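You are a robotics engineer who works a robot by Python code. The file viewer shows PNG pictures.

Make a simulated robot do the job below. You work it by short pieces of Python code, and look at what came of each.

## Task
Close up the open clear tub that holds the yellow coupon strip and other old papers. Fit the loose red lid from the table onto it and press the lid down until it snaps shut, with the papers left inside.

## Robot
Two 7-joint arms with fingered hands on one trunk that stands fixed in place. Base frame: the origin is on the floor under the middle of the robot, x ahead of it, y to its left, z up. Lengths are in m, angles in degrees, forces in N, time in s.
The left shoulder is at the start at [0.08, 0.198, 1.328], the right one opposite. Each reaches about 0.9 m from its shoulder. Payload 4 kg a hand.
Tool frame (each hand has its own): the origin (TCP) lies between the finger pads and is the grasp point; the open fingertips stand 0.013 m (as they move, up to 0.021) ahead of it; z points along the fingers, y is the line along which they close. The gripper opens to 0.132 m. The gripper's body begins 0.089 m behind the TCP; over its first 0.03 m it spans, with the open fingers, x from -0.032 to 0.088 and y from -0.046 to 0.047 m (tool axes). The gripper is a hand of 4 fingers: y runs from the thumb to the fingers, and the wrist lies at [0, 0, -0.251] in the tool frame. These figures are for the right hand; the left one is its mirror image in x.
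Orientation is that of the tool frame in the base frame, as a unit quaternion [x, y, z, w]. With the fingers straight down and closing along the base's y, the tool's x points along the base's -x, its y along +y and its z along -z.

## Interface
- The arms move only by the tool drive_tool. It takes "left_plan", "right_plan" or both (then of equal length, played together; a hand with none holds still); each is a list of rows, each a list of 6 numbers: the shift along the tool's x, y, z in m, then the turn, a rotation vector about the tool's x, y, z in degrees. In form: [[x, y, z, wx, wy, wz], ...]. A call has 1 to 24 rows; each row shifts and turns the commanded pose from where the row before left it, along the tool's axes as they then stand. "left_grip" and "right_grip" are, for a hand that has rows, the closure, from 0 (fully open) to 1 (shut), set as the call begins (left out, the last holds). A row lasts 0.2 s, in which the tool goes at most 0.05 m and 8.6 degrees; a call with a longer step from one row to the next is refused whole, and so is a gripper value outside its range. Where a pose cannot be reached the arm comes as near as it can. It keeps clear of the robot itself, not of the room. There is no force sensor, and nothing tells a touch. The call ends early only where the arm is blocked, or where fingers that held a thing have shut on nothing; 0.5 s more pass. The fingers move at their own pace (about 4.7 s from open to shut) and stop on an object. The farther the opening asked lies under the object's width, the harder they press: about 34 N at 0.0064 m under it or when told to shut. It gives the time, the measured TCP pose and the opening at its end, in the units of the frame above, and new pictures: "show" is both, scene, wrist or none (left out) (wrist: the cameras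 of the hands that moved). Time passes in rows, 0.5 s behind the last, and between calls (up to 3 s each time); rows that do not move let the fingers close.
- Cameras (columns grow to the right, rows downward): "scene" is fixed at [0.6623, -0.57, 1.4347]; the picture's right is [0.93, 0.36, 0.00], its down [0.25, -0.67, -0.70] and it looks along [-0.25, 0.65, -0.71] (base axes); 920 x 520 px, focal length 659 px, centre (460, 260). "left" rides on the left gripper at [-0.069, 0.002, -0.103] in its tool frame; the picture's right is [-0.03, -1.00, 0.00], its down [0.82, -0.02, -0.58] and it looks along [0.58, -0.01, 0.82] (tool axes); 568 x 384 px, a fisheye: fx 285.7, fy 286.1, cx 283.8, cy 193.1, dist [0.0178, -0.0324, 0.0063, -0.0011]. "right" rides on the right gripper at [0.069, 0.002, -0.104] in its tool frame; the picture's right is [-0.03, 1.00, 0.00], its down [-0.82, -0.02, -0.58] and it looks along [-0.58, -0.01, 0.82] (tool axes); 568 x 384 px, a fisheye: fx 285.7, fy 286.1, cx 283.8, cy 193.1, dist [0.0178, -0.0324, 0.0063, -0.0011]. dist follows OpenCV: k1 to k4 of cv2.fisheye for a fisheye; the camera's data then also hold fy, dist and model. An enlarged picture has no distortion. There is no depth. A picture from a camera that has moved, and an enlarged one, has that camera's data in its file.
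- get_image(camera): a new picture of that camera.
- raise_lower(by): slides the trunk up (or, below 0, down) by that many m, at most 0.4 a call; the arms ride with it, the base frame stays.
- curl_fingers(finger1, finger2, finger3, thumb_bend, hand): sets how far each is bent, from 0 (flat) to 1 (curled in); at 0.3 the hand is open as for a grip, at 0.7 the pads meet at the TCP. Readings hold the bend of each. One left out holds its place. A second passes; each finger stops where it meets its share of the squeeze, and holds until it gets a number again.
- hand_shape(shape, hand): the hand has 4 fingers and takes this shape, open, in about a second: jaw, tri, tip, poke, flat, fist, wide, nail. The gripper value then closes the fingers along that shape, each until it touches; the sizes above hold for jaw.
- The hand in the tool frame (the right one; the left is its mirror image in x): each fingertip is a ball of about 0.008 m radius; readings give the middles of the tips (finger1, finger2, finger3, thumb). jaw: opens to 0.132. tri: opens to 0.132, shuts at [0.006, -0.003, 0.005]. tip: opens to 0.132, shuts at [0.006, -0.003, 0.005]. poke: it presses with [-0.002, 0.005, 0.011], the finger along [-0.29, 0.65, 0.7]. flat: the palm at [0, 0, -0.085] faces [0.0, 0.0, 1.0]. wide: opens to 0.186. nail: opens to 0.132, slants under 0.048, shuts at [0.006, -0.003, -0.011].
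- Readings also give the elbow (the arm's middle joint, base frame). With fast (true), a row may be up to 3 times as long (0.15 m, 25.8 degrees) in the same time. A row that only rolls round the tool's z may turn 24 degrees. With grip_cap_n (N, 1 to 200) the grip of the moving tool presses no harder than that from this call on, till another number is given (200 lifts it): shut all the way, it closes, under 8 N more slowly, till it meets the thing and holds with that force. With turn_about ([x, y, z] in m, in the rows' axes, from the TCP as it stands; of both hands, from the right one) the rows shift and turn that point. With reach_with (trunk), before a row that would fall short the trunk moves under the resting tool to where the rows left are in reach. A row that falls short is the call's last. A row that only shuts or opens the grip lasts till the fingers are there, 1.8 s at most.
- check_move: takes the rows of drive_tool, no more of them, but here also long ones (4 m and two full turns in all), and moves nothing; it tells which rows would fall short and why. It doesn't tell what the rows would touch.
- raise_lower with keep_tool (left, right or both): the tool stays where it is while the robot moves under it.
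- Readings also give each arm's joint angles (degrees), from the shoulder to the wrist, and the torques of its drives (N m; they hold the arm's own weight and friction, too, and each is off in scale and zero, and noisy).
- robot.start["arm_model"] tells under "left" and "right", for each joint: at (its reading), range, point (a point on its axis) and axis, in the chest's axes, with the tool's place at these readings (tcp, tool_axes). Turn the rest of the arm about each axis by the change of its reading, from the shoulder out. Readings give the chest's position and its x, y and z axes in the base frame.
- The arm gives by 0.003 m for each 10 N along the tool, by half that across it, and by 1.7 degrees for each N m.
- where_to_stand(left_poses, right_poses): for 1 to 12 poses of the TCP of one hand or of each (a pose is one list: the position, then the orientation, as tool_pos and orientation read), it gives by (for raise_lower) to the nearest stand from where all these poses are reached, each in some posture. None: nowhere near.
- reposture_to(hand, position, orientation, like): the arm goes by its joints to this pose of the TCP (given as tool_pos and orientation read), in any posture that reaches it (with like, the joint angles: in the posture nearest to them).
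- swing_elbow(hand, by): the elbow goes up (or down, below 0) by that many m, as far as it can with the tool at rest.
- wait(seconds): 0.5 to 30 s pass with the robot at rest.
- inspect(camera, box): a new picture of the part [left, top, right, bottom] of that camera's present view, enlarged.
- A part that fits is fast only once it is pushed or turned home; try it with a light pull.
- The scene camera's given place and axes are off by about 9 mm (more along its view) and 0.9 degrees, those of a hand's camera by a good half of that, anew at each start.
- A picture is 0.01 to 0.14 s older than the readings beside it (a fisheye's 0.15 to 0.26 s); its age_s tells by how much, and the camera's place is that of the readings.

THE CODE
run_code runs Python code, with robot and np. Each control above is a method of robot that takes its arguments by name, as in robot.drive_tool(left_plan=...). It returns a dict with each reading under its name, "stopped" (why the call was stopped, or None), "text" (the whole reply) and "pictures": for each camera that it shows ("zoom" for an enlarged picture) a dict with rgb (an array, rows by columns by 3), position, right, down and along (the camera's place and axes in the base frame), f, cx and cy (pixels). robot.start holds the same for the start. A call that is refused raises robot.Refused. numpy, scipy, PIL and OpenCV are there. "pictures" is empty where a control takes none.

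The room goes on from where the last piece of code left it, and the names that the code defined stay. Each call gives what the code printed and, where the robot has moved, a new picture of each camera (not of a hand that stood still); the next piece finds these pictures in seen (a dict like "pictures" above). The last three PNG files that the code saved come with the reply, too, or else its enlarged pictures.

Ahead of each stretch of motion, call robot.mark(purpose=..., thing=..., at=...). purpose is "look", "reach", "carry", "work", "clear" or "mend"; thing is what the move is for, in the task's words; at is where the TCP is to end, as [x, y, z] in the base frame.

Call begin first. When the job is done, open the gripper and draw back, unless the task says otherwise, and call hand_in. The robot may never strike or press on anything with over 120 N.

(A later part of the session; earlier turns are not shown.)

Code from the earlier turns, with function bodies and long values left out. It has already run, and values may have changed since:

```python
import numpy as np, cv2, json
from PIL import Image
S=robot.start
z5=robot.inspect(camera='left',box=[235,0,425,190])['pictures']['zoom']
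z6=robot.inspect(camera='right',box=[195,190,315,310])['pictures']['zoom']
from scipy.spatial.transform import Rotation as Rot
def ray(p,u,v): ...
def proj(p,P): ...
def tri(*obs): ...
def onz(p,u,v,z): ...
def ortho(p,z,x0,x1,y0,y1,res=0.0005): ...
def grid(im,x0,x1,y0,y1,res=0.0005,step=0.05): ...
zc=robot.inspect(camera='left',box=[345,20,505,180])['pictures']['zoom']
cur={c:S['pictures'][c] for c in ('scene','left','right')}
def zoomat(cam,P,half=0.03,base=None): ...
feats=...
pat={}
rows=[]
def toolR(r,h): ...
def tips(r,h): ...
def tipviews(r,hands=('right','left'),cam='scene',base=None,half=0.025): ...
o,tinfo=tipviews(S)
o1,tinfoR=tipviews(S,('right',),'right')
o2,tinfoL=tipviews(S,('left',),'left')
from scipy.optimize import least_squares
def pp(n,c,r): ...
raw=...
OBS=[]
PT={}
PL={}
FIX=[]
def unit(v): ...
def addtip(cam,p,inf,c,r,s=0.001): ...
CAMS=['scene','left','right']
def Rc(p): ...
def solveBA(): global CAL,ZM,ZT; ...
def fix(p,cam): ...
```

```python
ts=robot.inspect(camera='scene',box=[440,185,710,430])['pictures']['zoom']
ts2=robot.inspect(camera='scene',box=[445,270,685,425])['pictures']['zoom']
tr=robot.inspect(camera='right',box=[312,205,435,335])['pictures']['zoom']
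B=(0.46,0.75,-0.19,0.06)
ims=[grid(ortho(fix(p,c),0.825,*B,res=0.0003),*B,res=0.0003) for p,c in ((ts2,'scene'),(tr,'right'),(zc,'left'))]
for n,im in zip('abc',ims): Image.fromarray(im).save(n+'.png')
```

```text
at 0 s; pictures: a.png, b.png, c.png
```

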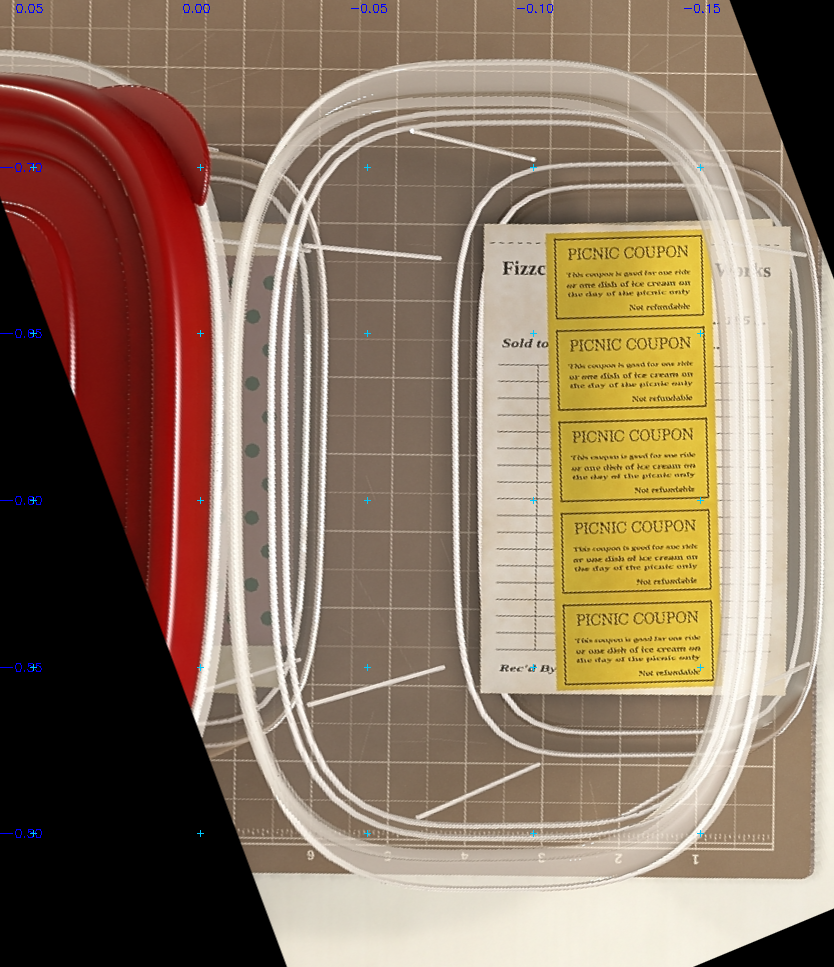

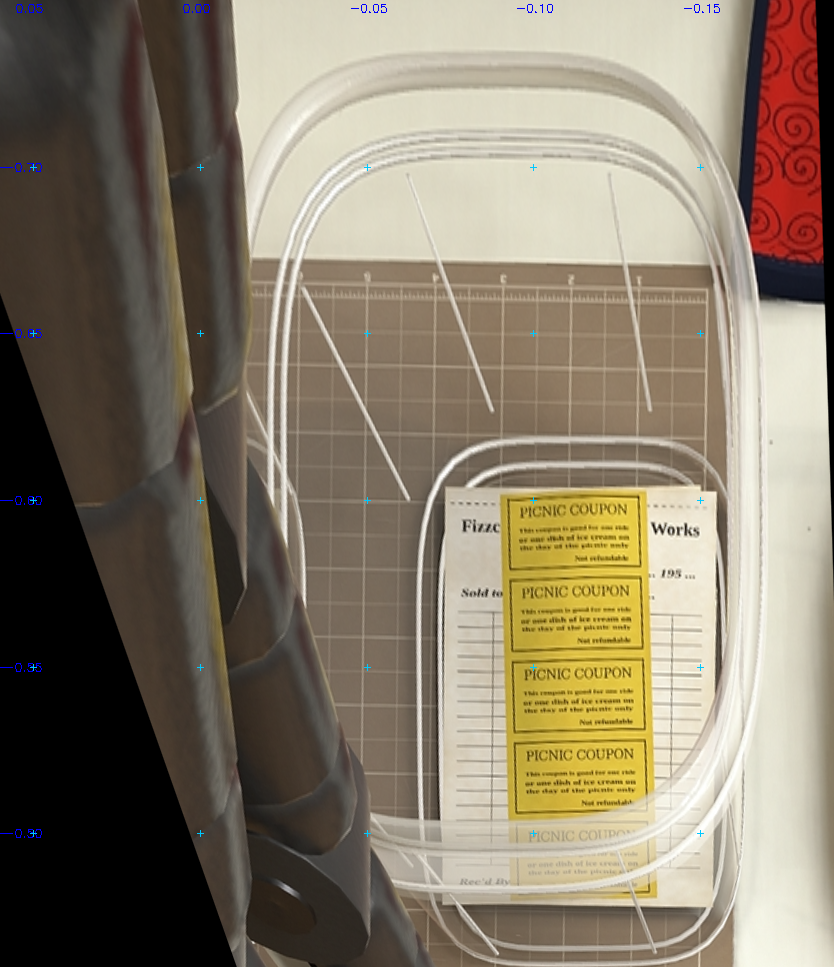

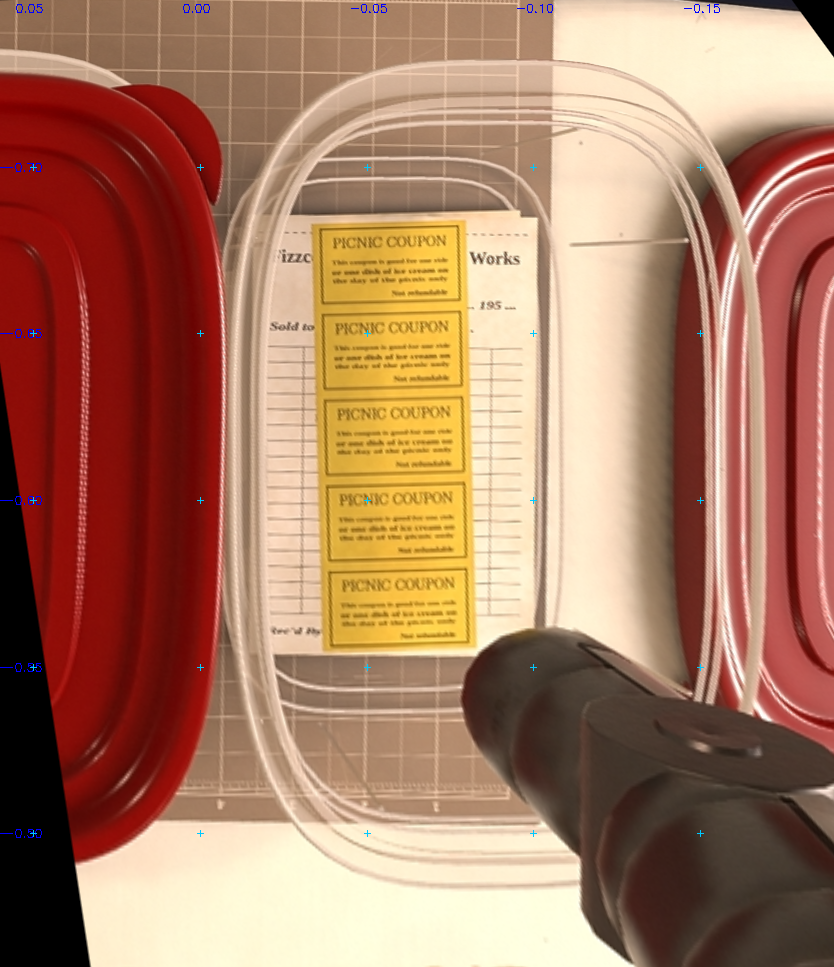

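```python
ls_=robot.inspect(camera='scene',box=[385,400,630,520])['pictures']['zoom']
ll_=robot.inspect(camera='left',box=[460,35,545,170])['pictures']['zoom']
cs_=robot.inspect(camera='scene',box=[490,185,705,315])['pictures']['zoom']
def redmask(p):
    im=cv2.GaussianBlur(p['rgb'],(3,3),0).astype(float)
    R,G,Bl=im[...,0],im[...,1],im[...,2]
    return ((R>1.75*G+5)&(R>1.75*Bl+5)).astype(np.uint8)
def contour(p,cam,C):
    m=redmask(p);m=cv2.morphologyEx(m,cv2.MORPH_CLOSE,np.ones((5,5),np.uint8))
    cs,_=cv2.findContours(m,cv2.RETR_EXTERNAL,cv2.CHAIN_APPROX_NONE)
    c0=proj(fix(p,cam),C)[0]
    cs=sorted(cs,key=lambda c:-(cv2.pointPolygonTest(cv2.convexHull(c),tuple(c0),True)))
    c=cs[0][:,0,:];H,W=m.shape
    return c[(c[:,0]>2)&(c[:,0]<W-3)&(c[:,1]>2)&(c[:,1]<H-3)].astype(float)
V=[(ls_,'scene',0),(z6,'right',0),(ll_,'left',0),(cs_,'scene',1),(z5,'left',1)]
Cs=[[0.6,-0.27,0.77],[0.61,0.072,0.835]]
ims=[];cons=[]
for p,cam,k in V:
    c=contour(p,cam,Cs[k]);cons.append(c);im=p['rgb'].copy()
    for u,v in c.astype(int): im[v,u]=(0,255,0)
    ims.append(im)
Image.fromarray(np.vstack([ims[0],ims[3]])).save('a.png');Image.fromarray(np.hstack([ims[1],ims[2],ims[4]])).save('b.png')
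t1=robot.inspect(camera='right',box=[320,212,385,277])['pictures']['zoom'];t2=robot.inspect(camera='right',box=[315,270,380,335])['pictures']['zoom']
Image.fromarray(np.hstack([t1['rgb'],t2['rgb']])).save('c.png')
```

```text
at 0 s; pictures: a.png, b.png, c.png
```

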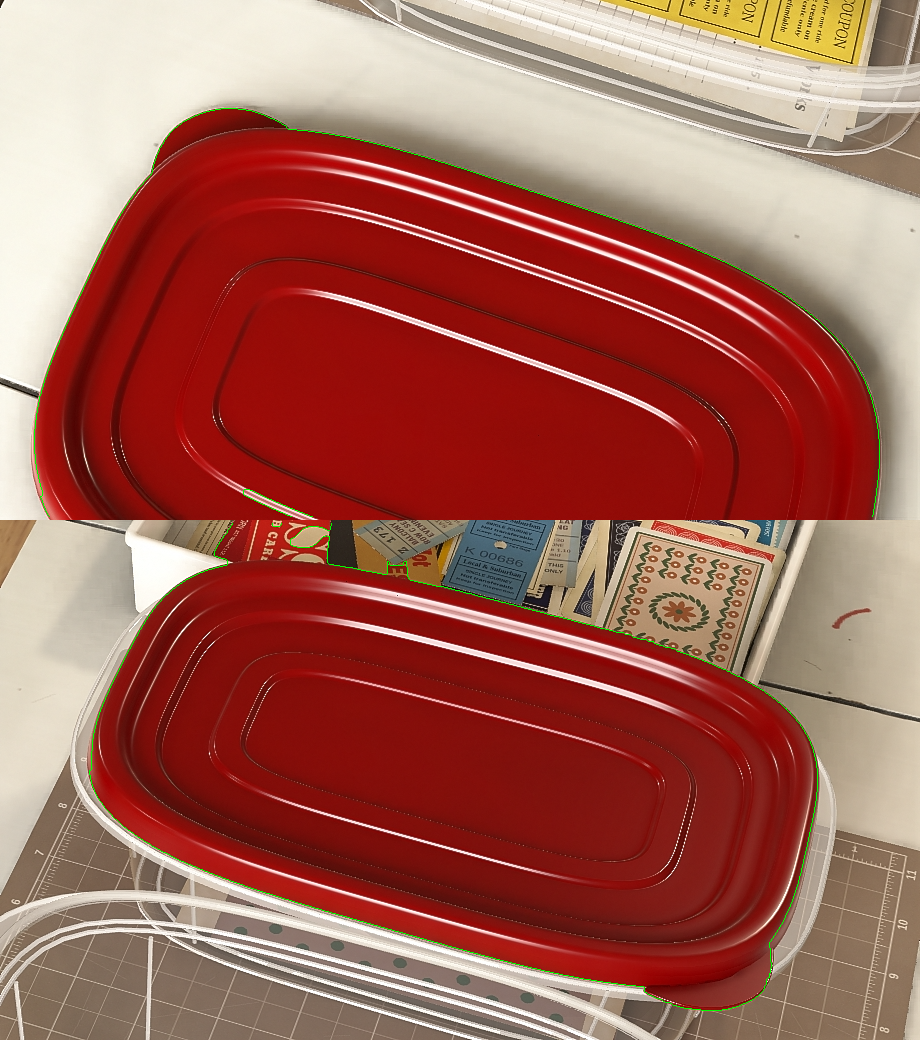

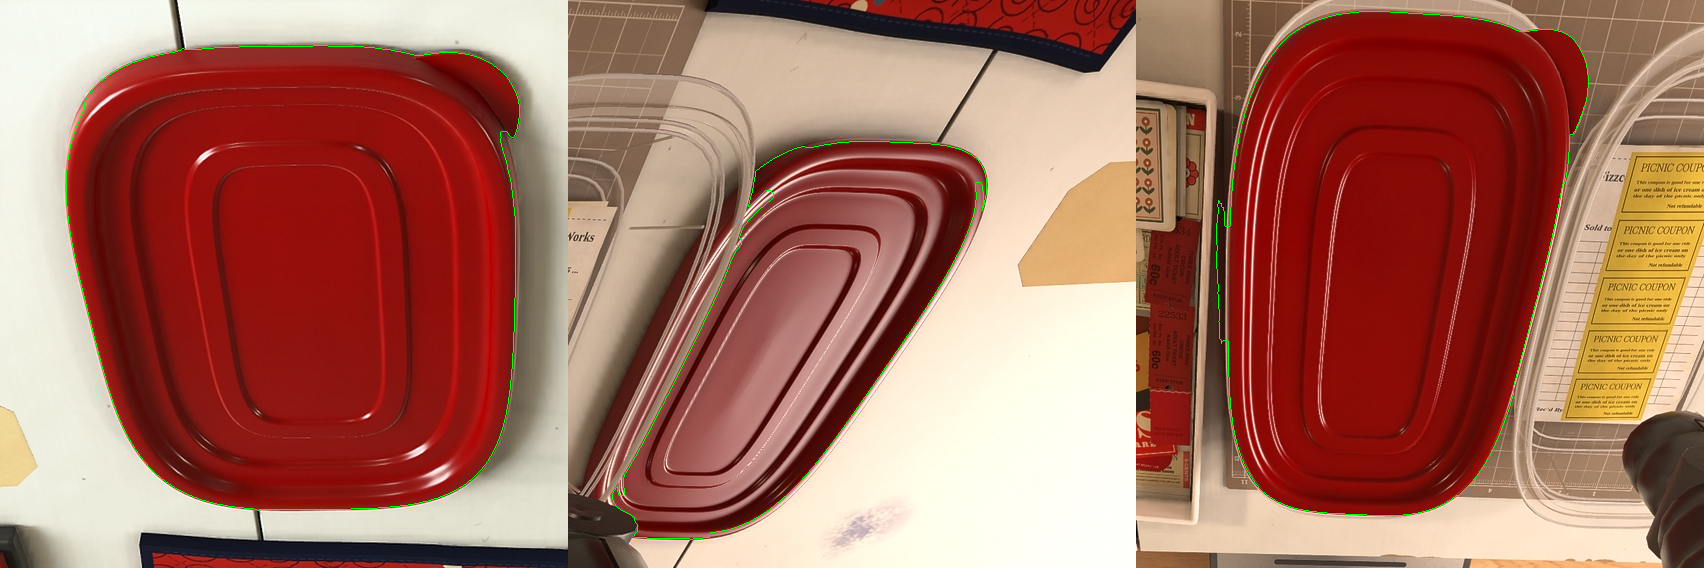

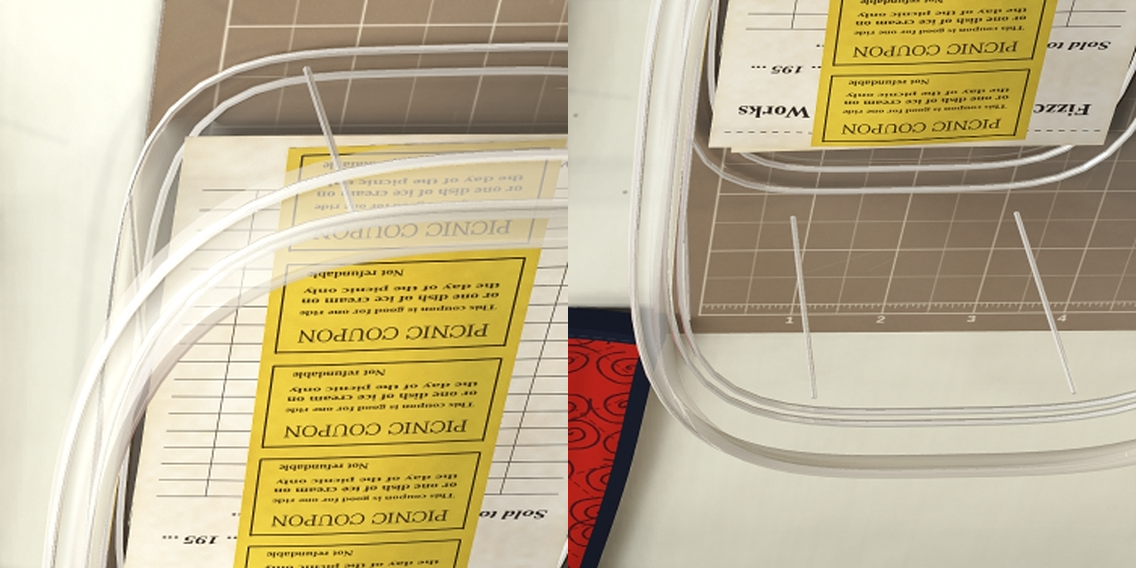

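```python
def rays(p,uv):
    d=((uv[:,0]-p['cx'])/p['f'])[:,None]*p['right']+((uv[:,1]-p['cy'])/p['f'])[:,None]*p['down']+p['along']
    return p['position'],d/np.linalg.norm(d,axis=1)[:,None]
def sdf2(x,y,a,b,n,m):
    X=np.abs(x)/a+1e-9;Y=np.abs(y)/b+1e-9;k=(n+m)/2
    F=X**n+Y**m;g=F**(1/k)
    gx=n*X**(n-1)/a;gy=m*Y**(m-1)/b
    return (g-1)/(np.hypot(gx,gy)*g/F/k)
def lidres(o,d,pose,sh):
    # pose: x,y,z0,rotvec ; sh: a,b,n,m,h,r
    a,b,n,m,h,r=sh;R=Rot.from_rotvec(pose[3:6]).as_matrix()
    o=(o-pose[:3])@R;d=d@R
    th=np.linspace(0,np.pi/2,10)
    zs=np.r_[np.linspace(0,h-r,6),h-r+r*np.sin(th)];ws=np.r_[np.zeros(6),r-r*np.cos(th)]
    t=(zs[None,:]-o[2])/d[:,2:3];x=o[0]+t*d[:,0:1];y=o[1]+t*d[:,1:2]
    return (sdf2(x,y,a,b,n,m)+ws).min(1)
RS=[rays(fix(p,cam),c[::4]) for (p,cam,k),c in zip(V,cons)]
def res(x):
    sh=np.r_[x[:5],0.004];P=[np.r_[x[5:8],0,0,x[8]],np.r_[x[9:12],0,0,x[12]]]
    return np.concatenate([lidres(o,d,P[k],sh) for (o,d),(p,cam,k) in zip(RS,V)])/0.0003
x0=np.array([0.114,0.077,4,4,0.014,0.599,-0.27,0.762,0,0.61,0.072,0.828,0])
s=least_squares(res,x0,loss='cauchy',x_scale=np.r_[.001,.001,.1,.1,np.full(9,.001)])
print(s.x.round(4),np.degrees(s.x[[8,12]]),np.median(np.abs(s.fun)))
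SH=np.r_[s.x[:5],0.004];LID0=s.x[5:9];LIDC=s.x[9:13]
B=(0.46,0.74,-0.37,-0.17)
ims=[grid(ortho(fix(p,c),0.765,*B,res=0.0003),*B,res=0.0003) for p,c in ((ls_,'scene'),(z6,'right'),(ll_,'left'))]
Image.fromarray(np.hstack(ims)).save('a.png')
```

```text
[ 1.1620e-01  7.7700e-02  3.4883e+00  3.5624e+00  1.2200e-02  5.9930e-01
 -2.6950e-01  7.6050e-01 -2.1000e-03  6.1090e-01  7.4300e-02  8.2550e-01
 -2.2700e-02] [-0.11831518 -1.29861825] 1.2087906483355098
at 0 s; pictures: none, as the robot has not moved
```

View /workdir/runs/start0/a.png

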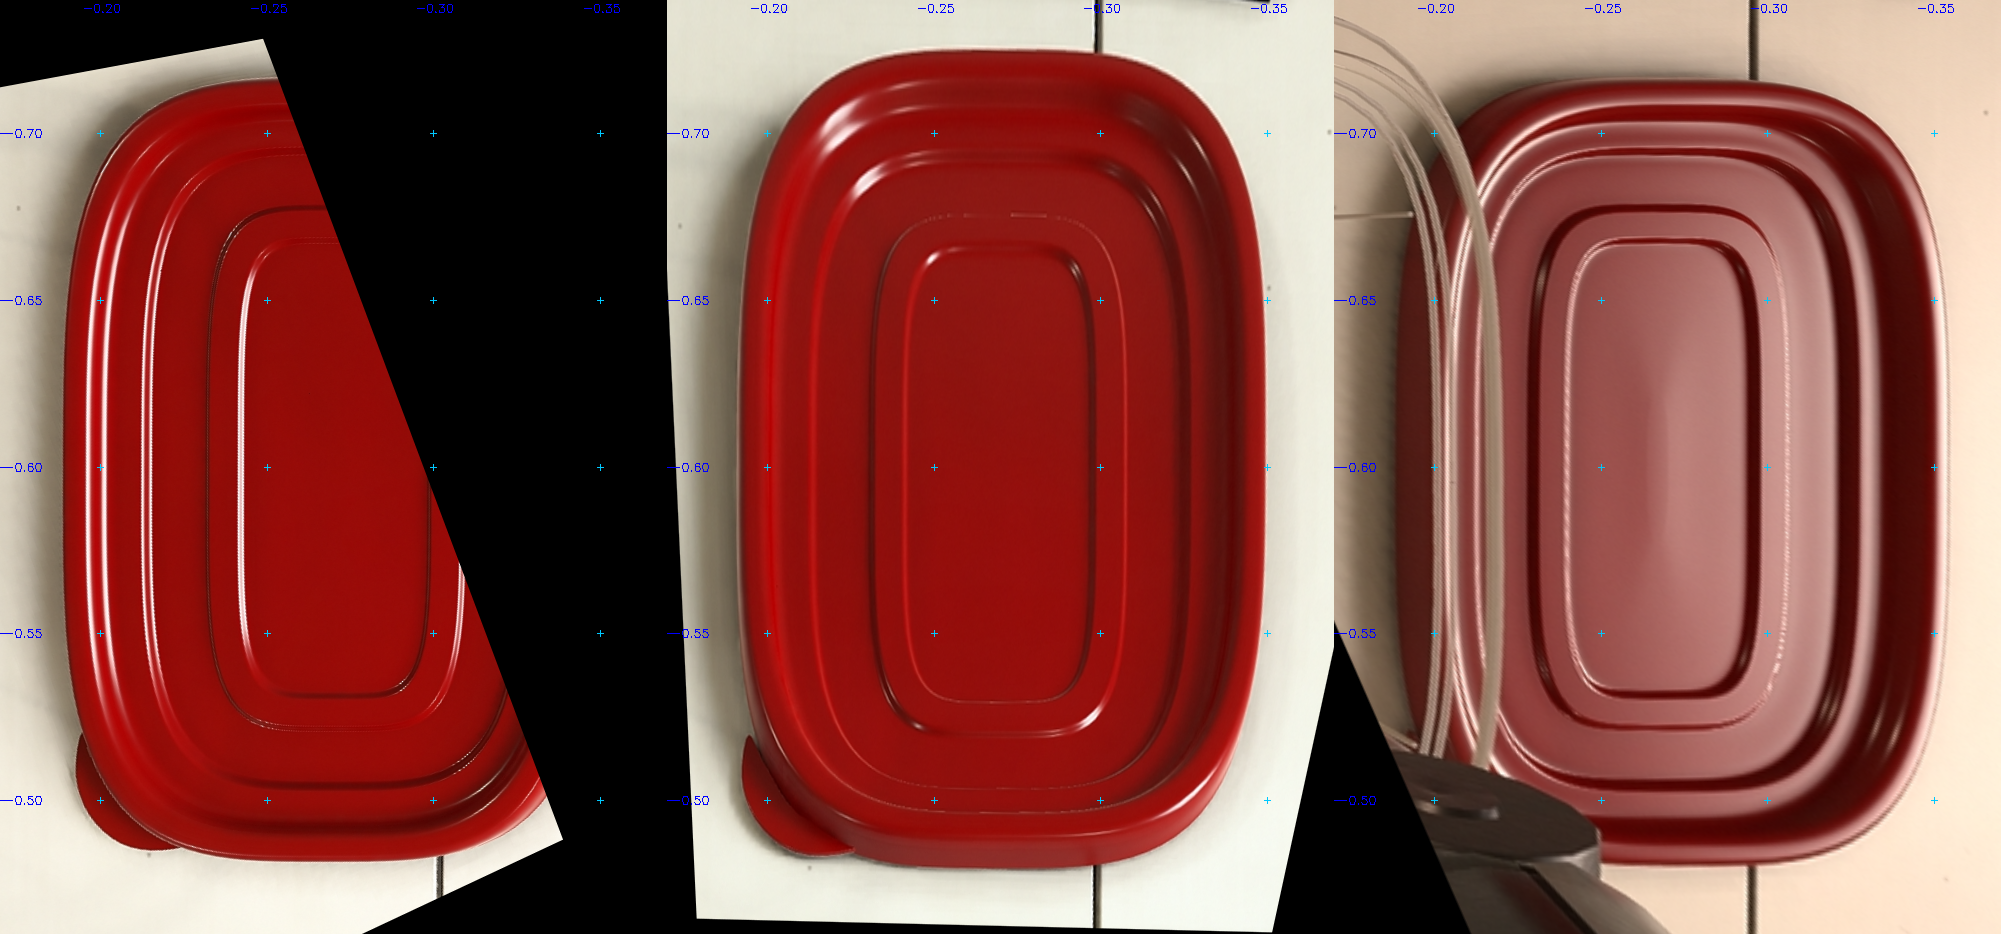

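```python
from scipy.spatial.transform import Slerp
RD=Rot.from_quat([0,1,0,0])
CMD={'right':(np.array(S['right_tool_pos']),RD),'left':(np.array(S['left_tool_pos']),RD)}
def mkrows(h,poses):
    p,R=CMD[h];rows=[]
    for q,Q in poses:
        rows.append([float(v) for v in np.r_[R.inv().apply(np.array(q)-p),(R.inv()*Q).as_rotvec(degrees=True)]]);p,R=np.array(q),Q
    return rows
def line(p,R,q,Q,n,ease=True):
    t=np.arange(1,n+1)/n
    if ease: t=0.5*t+0.5*(3*t**2-2*t**3)
    sl=Slerp([0,1],Rot.concatenate([R,Q]))
    return [(np.array(p)+(np.array(q)-p)*a,sl(min(a,1))) for a in t]
def bez(pts,R,Q,n):
    from math import comb
    pts=np.array(pts);k=len(pts)-1;u=np.linspace(0,1,400)
    C=sum(comb(k,i)*((1-u)**(k-i)*u**i)[:,None]*pts[i] for i in range(k+1))
    s=np.r_[0,np.cumsum(np.linalg.norm(np.diff(C,axis=0),axis=1))];s/=s[-1]
    t=np.arange(1,n+1)/n;t=0.4*t+0.6*(3*t**2-2*t**3);sl=Slerp([0,1],Rot.concatenate([R,Q]))
    return [(np.array([np.interp(a,s,C[:,j]) for j in range(3)]),sl(min(a,1))) for a in t]
def rep(r,h='right'):
    print('t',r['time_s'],'stop',r['stopped'],'pos',r[h+'_tool_pos'],'cmd',CMD[h][0].round(4),'rot',(Rot.from_quat(r[h+'_orientation'])*RD.inv()).as_rotvec(degrees=True).round(2),'w',r[h+'_gripper_width'])
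    print('  tips',r[h+'_fingertips'],'bend',r[h+'_bend']);print('  tipsz',tips(r,h)[:,2].round(4),'q',r[h+'_joint angles'],'tau',r[h+'_joint torques'],'chest',r['chest position'])
def go(poses,h='right',grip=None,**kw):
    global last
    a={h+'_plan':mkrows(h,poses)}
    if grip is not None: a[h+'_grip']=grip
    last=robot.drive_tool(**a,**kw);CMD[h]=(np.array(poses[-1][0]),poses[-1][1]);rep(last,h);return last
print(robot.check_move(right_plan=mkrows('right',[([0.45,-0.245,0.94],RD),([0.5993,-0.2695,0.82],RD),([0.5993,-0.2695,0.762],RD),([0.5993,-0.2695,0.87],RD),([0.608,-0.088,0.87],RD),([0.608,-0.088,0.83],Rot.from_euler('x',3.5,degrees=True)*RD)]))['text'])
print(robot.where_to_stand(right_poses=[[0.5993,-0.2695,0.76,0,1,0,0],[0.608,-0.088,0.82,0,1,0,0]])['text'])
```

```text
right hand would fall short: row 1, 2 (row 1: the arm would meet the robot's body; short by 0.132 m and 0.0 degrees; another posture of the arm reaches the last pose; with reach_with the robot looks for a place from which the rows are in reach)
right fingertips at the last pose, as now bent (base frame): [[0.589, -0.014, 0.83], [0.625, -0.014, 0.83], [0.625, -0.162, 0.821], [0.589, -0.162, 0.821]]
by: -0.3
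at 0 s; pictures: scene
```

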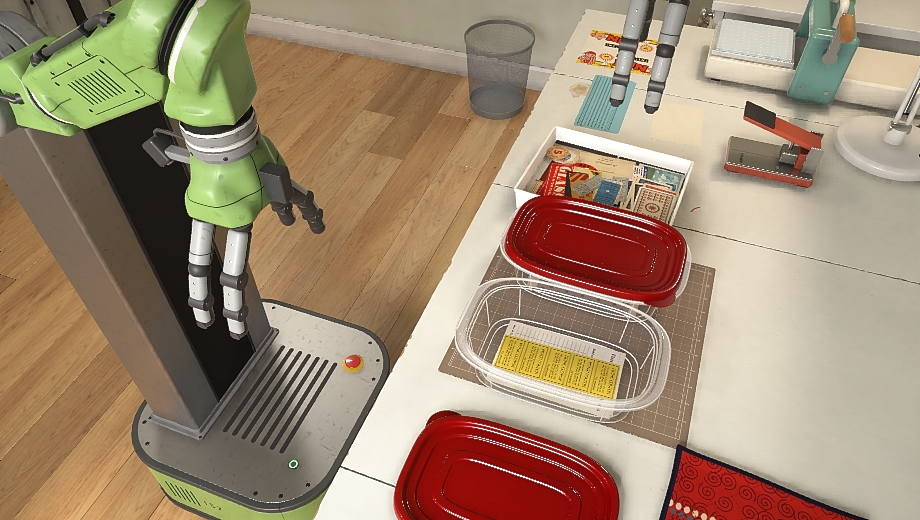

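```python
AM=S['arm_model'];CH0=np.array(S['chest position']);CA=np.array(S['chest axes']).T
def fk(h,q,dz=0):
    m=AM[h];R=np.eye(3);t=np.zeros(3);pts=[]
    for a,p,q0,qi in zip(m['axis'],m['point'],m['at'],q):
        p=np.array(p);pts.append(R@p+t)
        Ri=Rot.from_rotvec(unit(np.array(a))*np.radians(qi-q0)).as_matrix()
        t=R@(p-Ri@p)+t;R=R@Ri
    P=R@np.array(m['tcp'])+t;Rt=R@np.array(m['tool_axes']).T
    o=CH0+[0,0,dz]
    return CA@P+o,CA@Rt,np.array(pts)@CA.T+o
def ik(h,P,R,dz,q0,w=0.002):
    rg=np.array(AM[h]['range']);q0=np.clip(q0,rg[:,0]+.01,rg[:,1]-.01)
    def f(q):
        p,Rt,_=fk(h,q,dz);return np.r_[(p-P)*1000,(Rot.from_matrix(Rt)*R.inv()).as_rotvec(degrees=True)*3,w*(q-q0)]
    s=least_squares(f,q0,bounds=(rg[:,0],rg[:,1]),max_nfev=100);return s.x,np.linalg.norm(s.fun[:6])
qR=np.array(S['right_joint angles']);qL=np.array(S['left_joint angles'])
print(fk('right',qR)[0],fk('left',qL)[0]);print(fk('right',qR)[2].round(3))
for dz in (0,-0.1,-0.15,-0.2,-0.25,-0.3,-0.35,-0.4):
    print(dz)
    for h,P,q0 in (('right',[0.5993,-0.2695,0.762],qR),('right',[0.608,-0.088,0.83],qR),('right',S['right_tool_pos'],qR),('left',S['left_tool_pos'],qL)):
        q,e=ik(h,np.array(P),RD,dz,q0);print('   ',h,P,q.round(0),round(e,1),fk(h,q,dz)[2][[2,3]].round(2).tolist())
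for P in ([0.35,-0.2213,0.9726],[0.45,-0.245,0.9726],[0.45,-0.245,1.02],[0.45,-0.245,1.06],[0.32,-0.2213,1.05],[0.5993,-0.2695,1.12],[0.5993,-0.2695,1.17]):
    print(P,robot.check_move(right_plan=mkrows('right',[(P,RD)]))['text'].split('\n')[0])
```

```text
[ 0.31677061 -0.22009998  0.97317082] [0.61928105 0.13028214 1.07022611]
[[ 0.079 -0.196  1.427]
 [ 0.079 -0.196  1.327]
 [-0.07  -0.182  1.251]
 [ 0.032 -0.192  1.113]
 [ 0.134 -0.202  1.127]
 [ 0.316 -0.22   1.224]
 [ 0.317 -0.22   1.154]]
0
    right [0.5993, -0.2695, 0.762] [  8.  29.  18.  35. 150.  99.  52.] 0.0 [[0.16, -0.21, 1.18], [0.31, -0.23, 1.09]]
    right [0.608, -0.088, 0.83] [-12.  28.  24.  40. 143. 113.  65.] 0.0 [[0.16, -0.18, 1.18], [0.31, -0.15, 1.1]]
    right [0.3199, -0.2213, 0.9726] [  6. -62.  88.  93. 106. 164.  10.] 0.0 [[-0.07, -0.18, 1.25], [0.04, -0.19, 1.11]]
    left [0.623, 0.1281, 1.0702] [  -7.   32.   60.   23.  116.  153. -147.] 0.0 [[0.17, 0.19, 1.18], [0.33, 0.17, 1.23]]
-0.1
    right [0.5993, -0.2695, 0.762] [  8.  21.  33.  45. 137. 123.  40.] 0.0 [[0.14, -0.2, 1.07], [0.3, -0.23, 1.0]]
    right [0.608, -0.088, 0.83] [-12.  26.  35.  47. 128. 137.  50.] 0.0 [[0.15, -0.18, 1.08], [0.31, -0.15, 1.03]]
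    right [0.3199, -0.2213, 0.9726] [  6. -66.  92. 104. 106. 164.  10.] 48.5 [[-0.07, -0.18, 1.16], [0.03, -0.19, 1.02]]
    left [0.623, 0.1281, 1.0702] [  -7.   47.   68.    3.  109.  161. -154.] 0.0 [[0.2, 0.18, 1.11], [0.34, 0.17, 1.21]]
-0.15
    right [0.5993, -0.2695, 0.762] [  8.  21.  38.  47. 130. 134.  32.] 0.0 [[0.14, -0.2, 1.02], [0.3, -0.23, 0.96]]
    right [0.608, -0.088, 0.83] [-12.  28.  38.  48. 118. 150.  40.] 0.0 [[0.16, -0.18, 1.03], [0.32, -0.15, 0.99]]
    right [0.3199, -0.2213, 0.9726] [  6. -66.  92. 111. 106. 164.  10.] 73.3 [[-0.07, -0.18, 1.11], [0.03, -0.19, 0.97]]
    left [0.623, 0.1281, 1.0702] [  -7.   52.   68.    2.  106.  164. -157.] 13.0 [[0.21, 0.18, 1.07], [0.34, 0.17, 1.19]]
-0.2
    right [0.5993, -0.2695, 0.762] [  8.  22.  43.  48. 121. 147.  23.] 0.0 [[0.14, -0.21, 0.97], [0.31, -0.23, 0.93]]
    right [0.608, -0.088, 0.83] [-12.  29.  45.  44. 106. 164.  27.] 0.0 [[0.16, -0.18, 0.98], [0.33, -0.15, 0.97]]
    right [0.3199, -0.2213, 0.9726] [  6. -66.  95. 115. 106. 164.  10.] 96.1 [[-0.07, -0.18, 1.06], [0.04, -0.19, 0.93]]
    left [0.623, 0.1281, 1.0702] [  -7.   57.   67.    2.  106.  164. -157.] 29.4 [[0.22, 0.18, 1.03], [0.34, 0.17, 1.16]]
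-0.25
    right [0.5993, -0.2695, 0.762] [  8.  23.  50.  44. 110. 159.  12.] 0.0 [[0.14, -0.21, 0.92], [0.31, -0.23, 0.91]]
    right [0.608, -0.088, 0.83] [-12.  31.  59.  28. 106. 164.  27.] 0.0 [[0.16, -0.18, 0.93], [0.33, -0.15, 0.97]]
    right [0.3199, -0.2213, 0.9726] [  6. -66.  95. 123. 106. 164.  10.] 117.8 [[-0.07, -0.18, 1.01], [0.04, -0.19, 0.88]]
    left [0.623, 0.1281, 1.0702] [  -7.   66.   61.    2.  106.  164. -157.] 43.6 [[0.23, 0.18, 1.01], [0.34, 0.16, 1.14]]
-0.3
    right [0.5993, -0.2695, 0.762] [  8.  24.  63.  31. 106. 164.   8.] 0.0 [[0.15, -0.21, 0.87], [0.32, -0.23, 0.9]]
    right [0.608, -0.088, 0.83] [-12.  37.  68.  13. 106. 164.  27.] 0.0 [[0.18, -0.18, 0.89], [0.33, -0.15, 0.97]]
    right [0.3199, -0.2213, 0.9726] [  6. -66.  95. 130. 106. 164.  10.] 139.5 [[-0.07, -0.18, 0.96], [0.04, -0.19, 0.83]]
    left [0.623, 0.1281, 1.0702] [  -7.  124.  -10.    2.  106.  164. -157.] 12.5 [[0.22, 0.18, 1.12], [0.36, 0.16, 1.22]]
-0.35
    right [0.5993, -0.2695, 0.762] [  8.  29.  73.  16. 106. 164.   8.] 0.0 [[0.16, -0.21, 0.83], [0.32, -0.23, 0.9]]
    right [0.608, -0.088, 0.83] [-12.  45.  71.   2. 106. 164.  27.] 1.9 [[0.2, -0.17, 0.86], [0.33, -0.15, 0.97]]
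    right [0.3199, -0.2213, 0.9726] [  6. -66.  95. 136. 106. 164.  10.] 162.4 [[-0.07, -0.18, 0.91], [0.04, -0.19, 0.78]]
    left [0.623, 0.1281, 1.0702] [  -7.  124.   -4.    2.  106.  164. -157.] 18.2 [[0.22, 0.18, 1.07], [0.34, 0.16, 1.19]]
-0.4
    right [0.5993, -0.2695, 0.762] [  8.  38.  78.   2. 106. 164.   8.] 0.0 [[0.18, -0.21, 0.8], [0.32, -0.23, 0.9]]
    right [0.608, -0.088, 0.83] [-12.  48.  74.   2. 106. 164.  27.] 19.8 [[0.2, -0.17, 0.81], [0.32, -0.15, 0.93]]
    right [0.3199, -0.2213, 0.9726] [  6. -66.  95. 142. 106. 164.  10.] 187.1 [[-0.07, -0.18, 0.86], [0.04, -0.19, 0.73]]
    left [0.623, 0.1281, 1.0702] [  -7.  124.    2.    2.  106.  164. -157.] 33.4 [[0.22, 0.18, 1.02], [0.33, 0.17, 1.15]]
[0.35, -0.2213, 0.9726] every row is in reach
[0.45, -0.245, 0.9726] right hand would fall short: row 1 (row 1: the arm would meet the robot's body; short by 0.128 m and 0.0 degrees; another posture of the arm reaches the last pose; with reach_with the robot looks for a place from which the rows are in reach)
[0.45, -0.245, 1.02] right hand would fall short: row 1 (row 1: the arm would meet the robot's body; short by 0.138 m and 0.0 degrees; the last pose is in reach with the trunk moved by 0.05 m; with reach_with the robot looks for a place from which the rows are in reach)
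[0.45, -0.245, 1.06] right hand would fall short: row 1 (row 1: the arm would meet the robot's body; short by 0.156 m and 0.0 degrees; the last pose is in reach with the trunk moved by 0.1 m; with reach_with the robot looks for a place from which the rows are in reach)
[0.32, -0.2213, 1.05] right hand would fall short: row 1 (row 1: the arm would meet the robot's body; short by 0.074 m and 0.0 degrees; the last pose is in reach with the trunk moved by 0.1 m; with reach_with the robot looks for a place from which the rows are in reach)
[0.5993, -0.2695, 1.12] right hand would fall short: row 1 (row 1: the arm would meet the robot's body; short by 0.317 m and 0.0 degrees; another posture of the arm reaches the last pose; with reach_with the robot looks for a place from which the rows are in reach)
[0.5993, -0.2695, 1.17] right hand would fall short: row 1 (row 1: the arm would meet the robot's body; short by 0.343 m and 0.0 degrees; the last pose is in reach with the trunk moved by 0.05 m; with reach_with the robot looks for a place from which the rows are in reach)
at 0 s; pictures: scene
```

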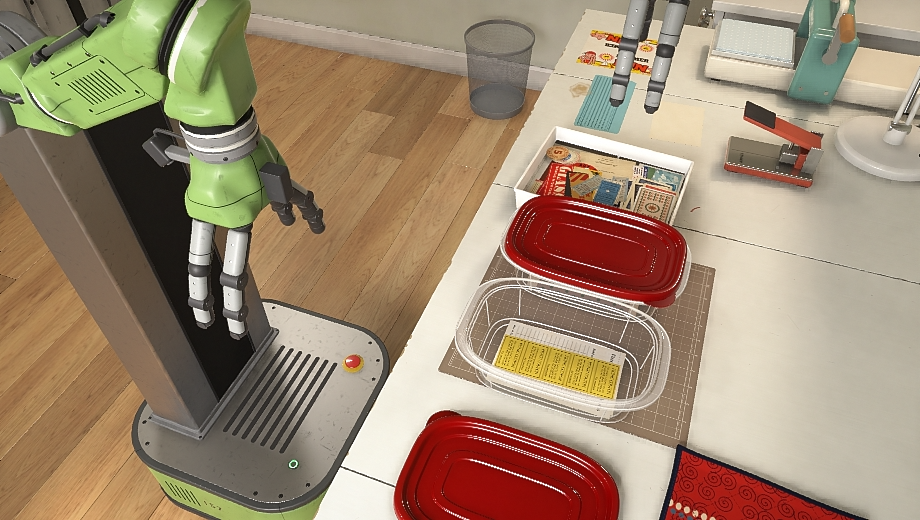

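```python
def chk(poses,h='right'): return robot.check_move(**{h+'_plan':mkrows(h,poses)})['text'].split('\n')[0]
p0=CMD['right'][0];PG=np.array([0.5993,-0.2695,0.82])
print('line',chk(line(p0,RD,PG,RD,12)))
print('one',chk([(PG,RD)]))
print('bez1',chk(bez([p0,[0.5,-0.27,0.9],[0.5993,-0.2695,0.88],PG],RD,RD,12)))
print('bez2',chk(bez([p0,[0.38,-0.25,0.88],[0.5993,-0.2695,0.88],PG],RD,RD,12)))
print('bez3',chk(bez([p0,[0.33,-0.25,0.85],[0.5993,-0.2695,0.86],PG],RD,RD,12)))
for P in ([0.38,-0.23,0.95],[0.4,-0.23,0.9],[0.45,-0.245,0.88],[0.45,-0.245,0.85],[0.5,-0.25,0.85],[0.5993,-0.2695,0.762],[0.5993,-0.2695,0.80]):
    print(P,chk([(P,RD)]))
```

```text
line every row is in reach
one every row is in reach
bez1 right hand would fall short: row 1, 2, 3, 4 (row 1: the arm would meet the robot's body; short by 0.013 m and 0.0 degrees; another posture of the arm reaches the last pose; with reach_with the robot looks for a place from which the rows are in reach)
bez2 right hand would fall short: row 1, 2, 3, 4 (row 1: the arm would meet the robot's body; short by 0.014 m and 0.0 degrees; another posture of the arm reaches the last pose; with reach_with the robot looks for a place from which the rows are in reach)
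bez3 right hand would fall short: row 1, 2, 3, 4 (row 1: the arm would meet the robot's body; short by 0.014 m and 0.0 degrees; another posture of the arm reaches the last pose; with reach_with the robot looks for a place from which the rows are in reach)
[0.38, -0.23, 0.95] every row is in reach
[0.4, -0.23, 0.9] every row is in reach
[0.45, -0.245, 0.88] every row is in reach
[0.45, -0.245, 0.85] every row is in reach
[0.5, -0.25, 0.85] every row is in reach
[0.5993, -0.2695, 0.762] every row is in reach
[0.5993, -0.2695, 0.8] every row is in reach
at 0 s; pictures: scene
```

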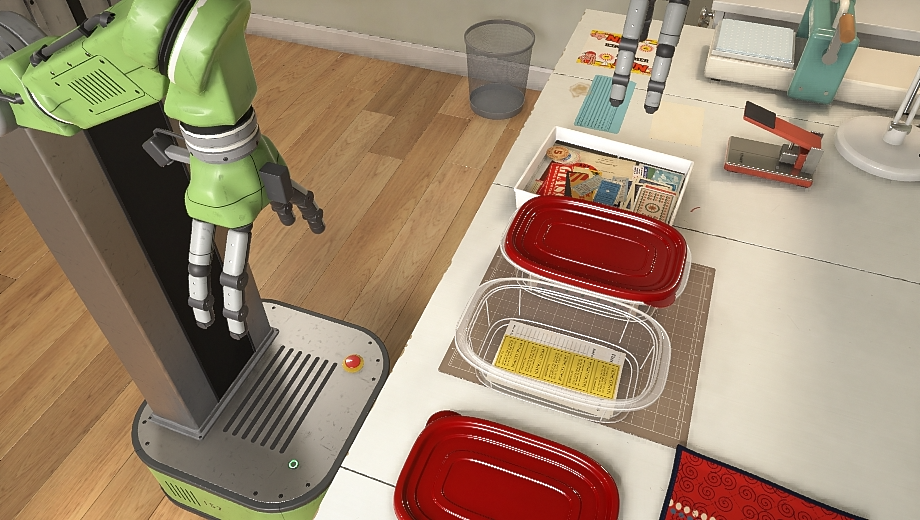

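```python
PG=np.array([0.5993,-0.276,0.845])
path=bez([p0,[0.46,-0.232,0.92],[0.58,-0.276,0.87],PG],RD,RD,11)
c=chk(path);print(c)
if c.startswith('every'):
    robot.mark(purpose='reach',thing='loose red lid',at=[0.5993,-0.2695,0.768])
    r=robot.hand_shape(shape='wide',hand='right');rep(r)
    r=go(path,grip=0.09)
```

```text
every row is in reach
t 0.9 stop None pos [0.3198, -0.2216, 0.9725] cmd [ 0.3199 -0.2213  0.9726] rot [0.   0.11 0.  ] w 0.1847
  tips [[0.0174, 0.1014, -0.0115], [-0.0188, 0.1013, -0.0125], [-0.0175, -0.1011, -0.0119], [0.0176, -0.1005, -0.0143]] bend [0.03, 0.03, 0.03, 0.0]
  tipsz [0.984  0.985  0.9844 0.9868] q [5.8, -63.0, 87.3, 93.7, 105.8, 163.9, 10.1] tau [-0.37, 1.59, 13.97, 7.87, -0.07, -0.01, 0.03] chest [0.0019, 0.0008, 1.3269]
t 3.8 stop None pos [0.5987, -0.2769, 0.8464] cmd [ 0.5993 -0.276   0.845 ] rot [0.11 0.11 0.  ] w 0.169
  tips [[0.0182, 0.0935, -0.0073], [-0.0179, 0.0932, -0.0063], [-0.0182, -0.0931, -0.0067], [0.0185, -0.0929, -0.0076]] bend [0.12, 0.12, 0.12, 0.01]
  tipsz [0.8539 0.8529 0.8529 0.8539] q [8.8, 19.7, 35.4, 41.0, 140.1, 118.3, 41.3] tau [-0.32, 15.93, 18.36, 8.49, 0.01, -0.04, 0.03] chest [0.0038, -0.0006, 1.3261]
at 4 s; pictures: scene, right
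```

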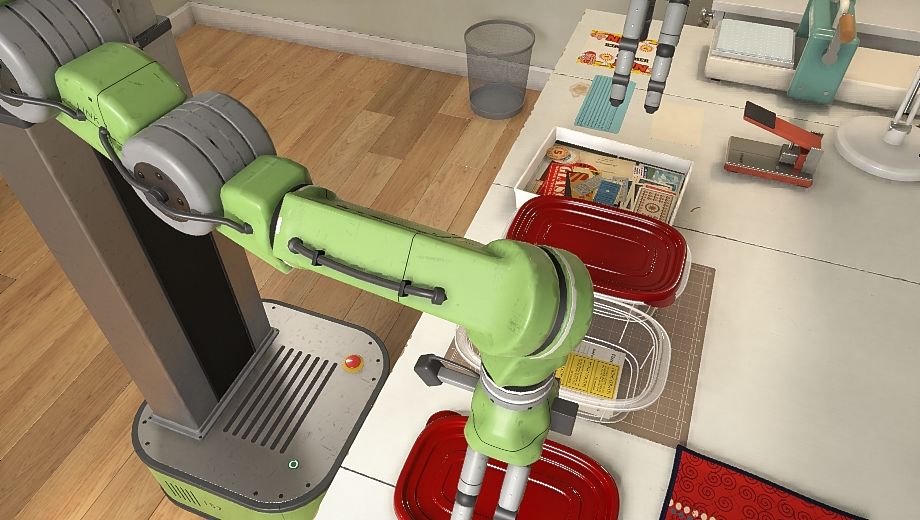

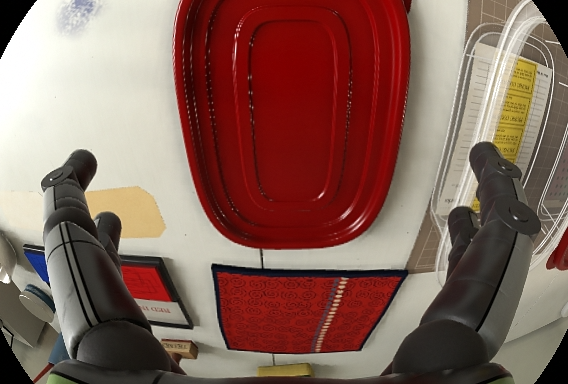

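```python
cur0=dict(cur);cur['right']=seen['right'];cur['scene']=seen['scene']
def patches(cam,names,half=0.015):
    out=[];info={}
    for n in names:
        P=PT[n];z=zoomat(cam,P,half*1.3)
        if z is None: im=np.zeros((240,240,3),np.uint8)
        else:
            im=ortho(fix(z,cam),P[2],P[0]-half+1e-6,P[0]+half,P[1]-half+1e-6,P[1]+half,half/120);info[n]=(z,fix(z,cam),P.copy(),half)
        cv2.circle(im,(120,120),12,(0,255,255),1);cv2.putText(im,n,(2,12),0,0.4,(0,0,255),1);out.append(im)
    return np.hstack(out),info
im,inf1=patches('right',['hat','y1','y2','c1tr','c3br','m3'])
Image.fromarray(im).save('p1.png')
zl=robot.inspect(camera='right',box=[160,0,420,260])['pictures']['zoom']
c=contour(zl,'right',Cs[0]);o,d=rays(fix(zl,'right'),c[::3])
s=least_squares(lambda x:lidres(o,d,np.r_[x[:3],0,0,x[3]],SH)/0.0003,LID0,loss='cauchy',x_scale=0.001);print(s.x.round(4),np.median(np.abs(s.fun)))
B=(0.46,0.74,-0.37,-0.17)
Image.fromarray(grid(ortho(fix(zl,'right'),0.765,*B,res=0.0003),*B,res=0.0003)).save('p2.png')
o1,ti=tipviews(last,('right',),'right');Image.fromarray(np.hstack(o1)).save('p3.png')
```

```text
[ 0.6004 -0.2682  0.761  -0.0018] 0.38083581172706893
at 4 s; pictures: p1.png, p2.png, p3.png
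```

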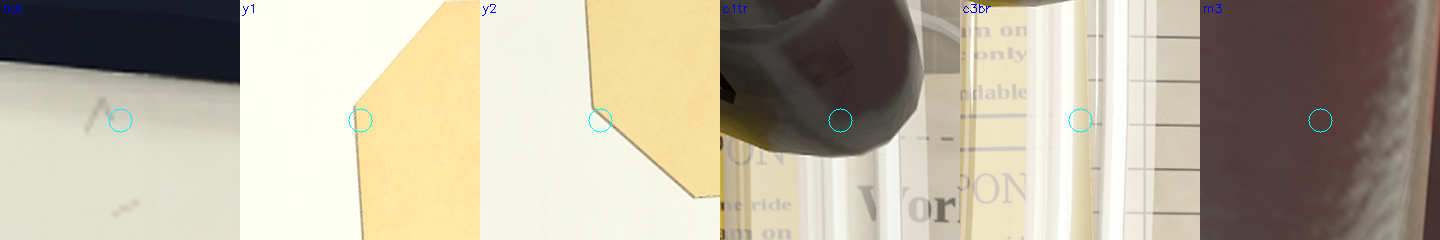

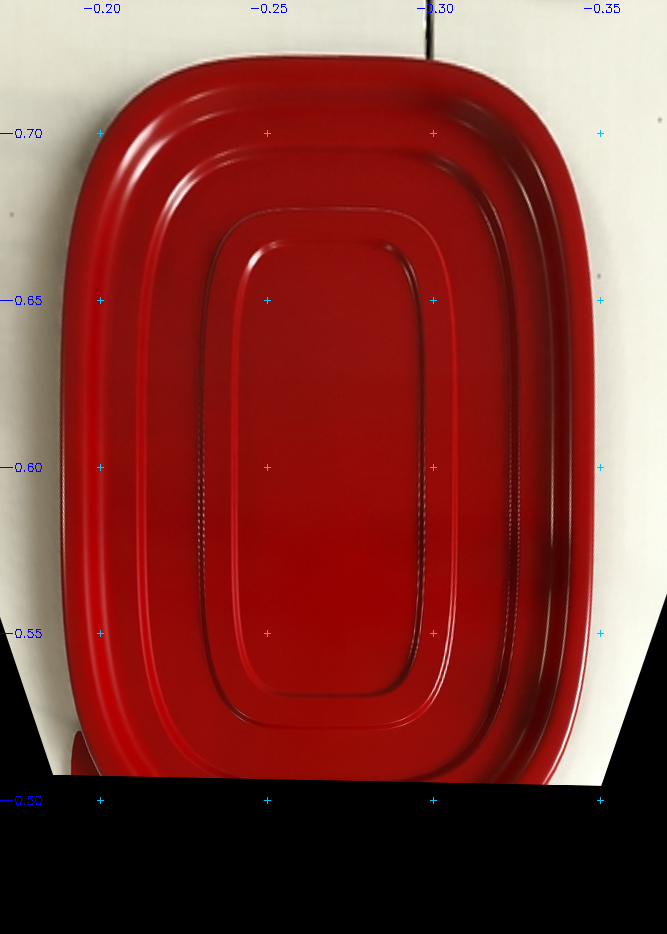

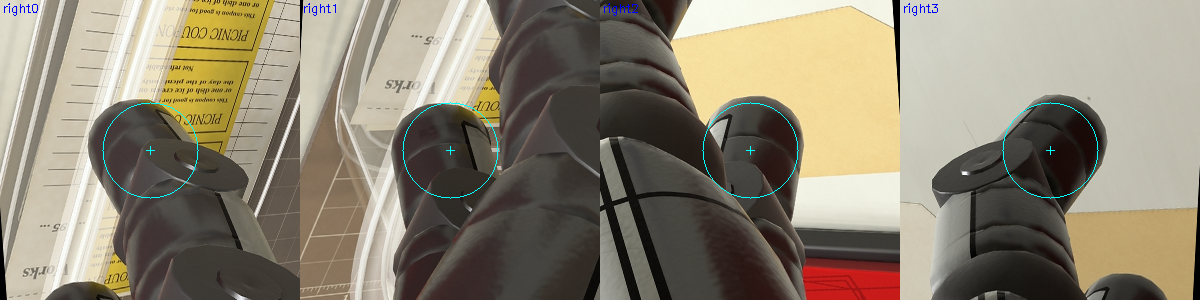

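```python
def addobs(cam,inf,n,c,r,s=0.002):
    z,zf,P,half=inf[n];k=half/120
    Q=np.array([P[0]+half-r*k,P[1]+half-c*k,P[2]]);u,v=proj(zf,Q)[0]
    OBS.append((n,cam,z,ray(z,u,v)[1],s))
for n,cr in {'hat':(102,99),'y1':(115,105),'y2':(113,107)}.items(): addobs('right',inf1,n,*cr)
for i,cr in enumerate([(138,148),(140,151),(154,145),(157,145)]): addtip('right',cur['right'],ti[i],*cr,s=0.0015)
solveBA()
V.append((zl,'right',0));cons.append(contour(zl,'right',Cs[0]))
def refit():
    global SH,LID0,LIDC
    RS=[rays(fix(p,cam),c[::4]) for (p,cam,k),c in zip(V,cons)]
    def res(x):
        sh=np.r_[x[:5],0.004];P=[np.r_[x[5:8],0,0,x[8]],np.r_[x[9:12],0,0,x[12]]]
        return np.concatenate([lidres(o,d,P[k],sh) for (o,d),(p,cam,k) in zip(RS,V)])/0.0003
    s=least_squares(res,np.r_[SH[:5],LID0,LIDC],loss='cauchy',x_scale=np.r_[.001,.001,.1,.1,np.full(9,.001)])
    SH=np.r_[s.x[:5],0.004];LID0=s.x[5:9];LIDC=s.x[9:13];print(SH.round(4),LID0.round(4),LIDC.round(4),np.median(np.abs(s.fun)))
np.set_printoptions(suppress=True)
refit()
B=(0.47,0.745,-0.18,0.005)
def outline(cx,cy,yaw,a,b,n=3.5,N=200):
    t=np.linspace(0,2*np.pi,N,endpoint=False);x=a*np.sign(np.cos(t))*np.abs(np.cos(t))**(2/n);y=b*np.sign(np.sin(t))*np.abs(np.sin(t))**(2/n)
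    return np.c_[cx+x*np.cos(yaw)-y*np.sin(yaw),cy+x*np.sin(yaw)+y*np.cos(yaw)]
ims=[]
for p,c in ((ts2,'scene'),(zc,'left')):
    im=ortho(fix(p,c),0.8255,*B,res=0.00025)
    for x,y in outline(0.609,-0.0875,0,0.125,0.081): cv2.circle(im,(int(round((B[3]-y)/0.00025)),int(round((B[1]-x)/0.00025))),1,(0,0,255),-1)
    ims.append(im)
Image.fromarray(np.hstack(ims)).save('p4.png')
_=robot.get_image(camera='left')
```

```text
scene [  1.3  -8.3 -16.6] [-0.47 -0.11  0.17]
left [ 0.2  2.3 -1.2] [-0.03  0.07 -0.17]
right [-0.7  1.  -1.5] [ 0.1   0.49 -0.26]
zt,zm 0.7609385876437836 0.7630206538043109 [0.00111924 0.00116544 0.00090984 0.00075489 0.00122961] cost 12.78560782312918 max 2.0720211397348636
[0.1163 0.0775 3.4643 3.573  0.0125 0.004 ] [ 0.6001 -0.2691  0.7603  0.0019] [ 0.6106  0.0752  0.8249 -0.0181] 1.1145931293663685
at 4 s; pictures: p4.png
```

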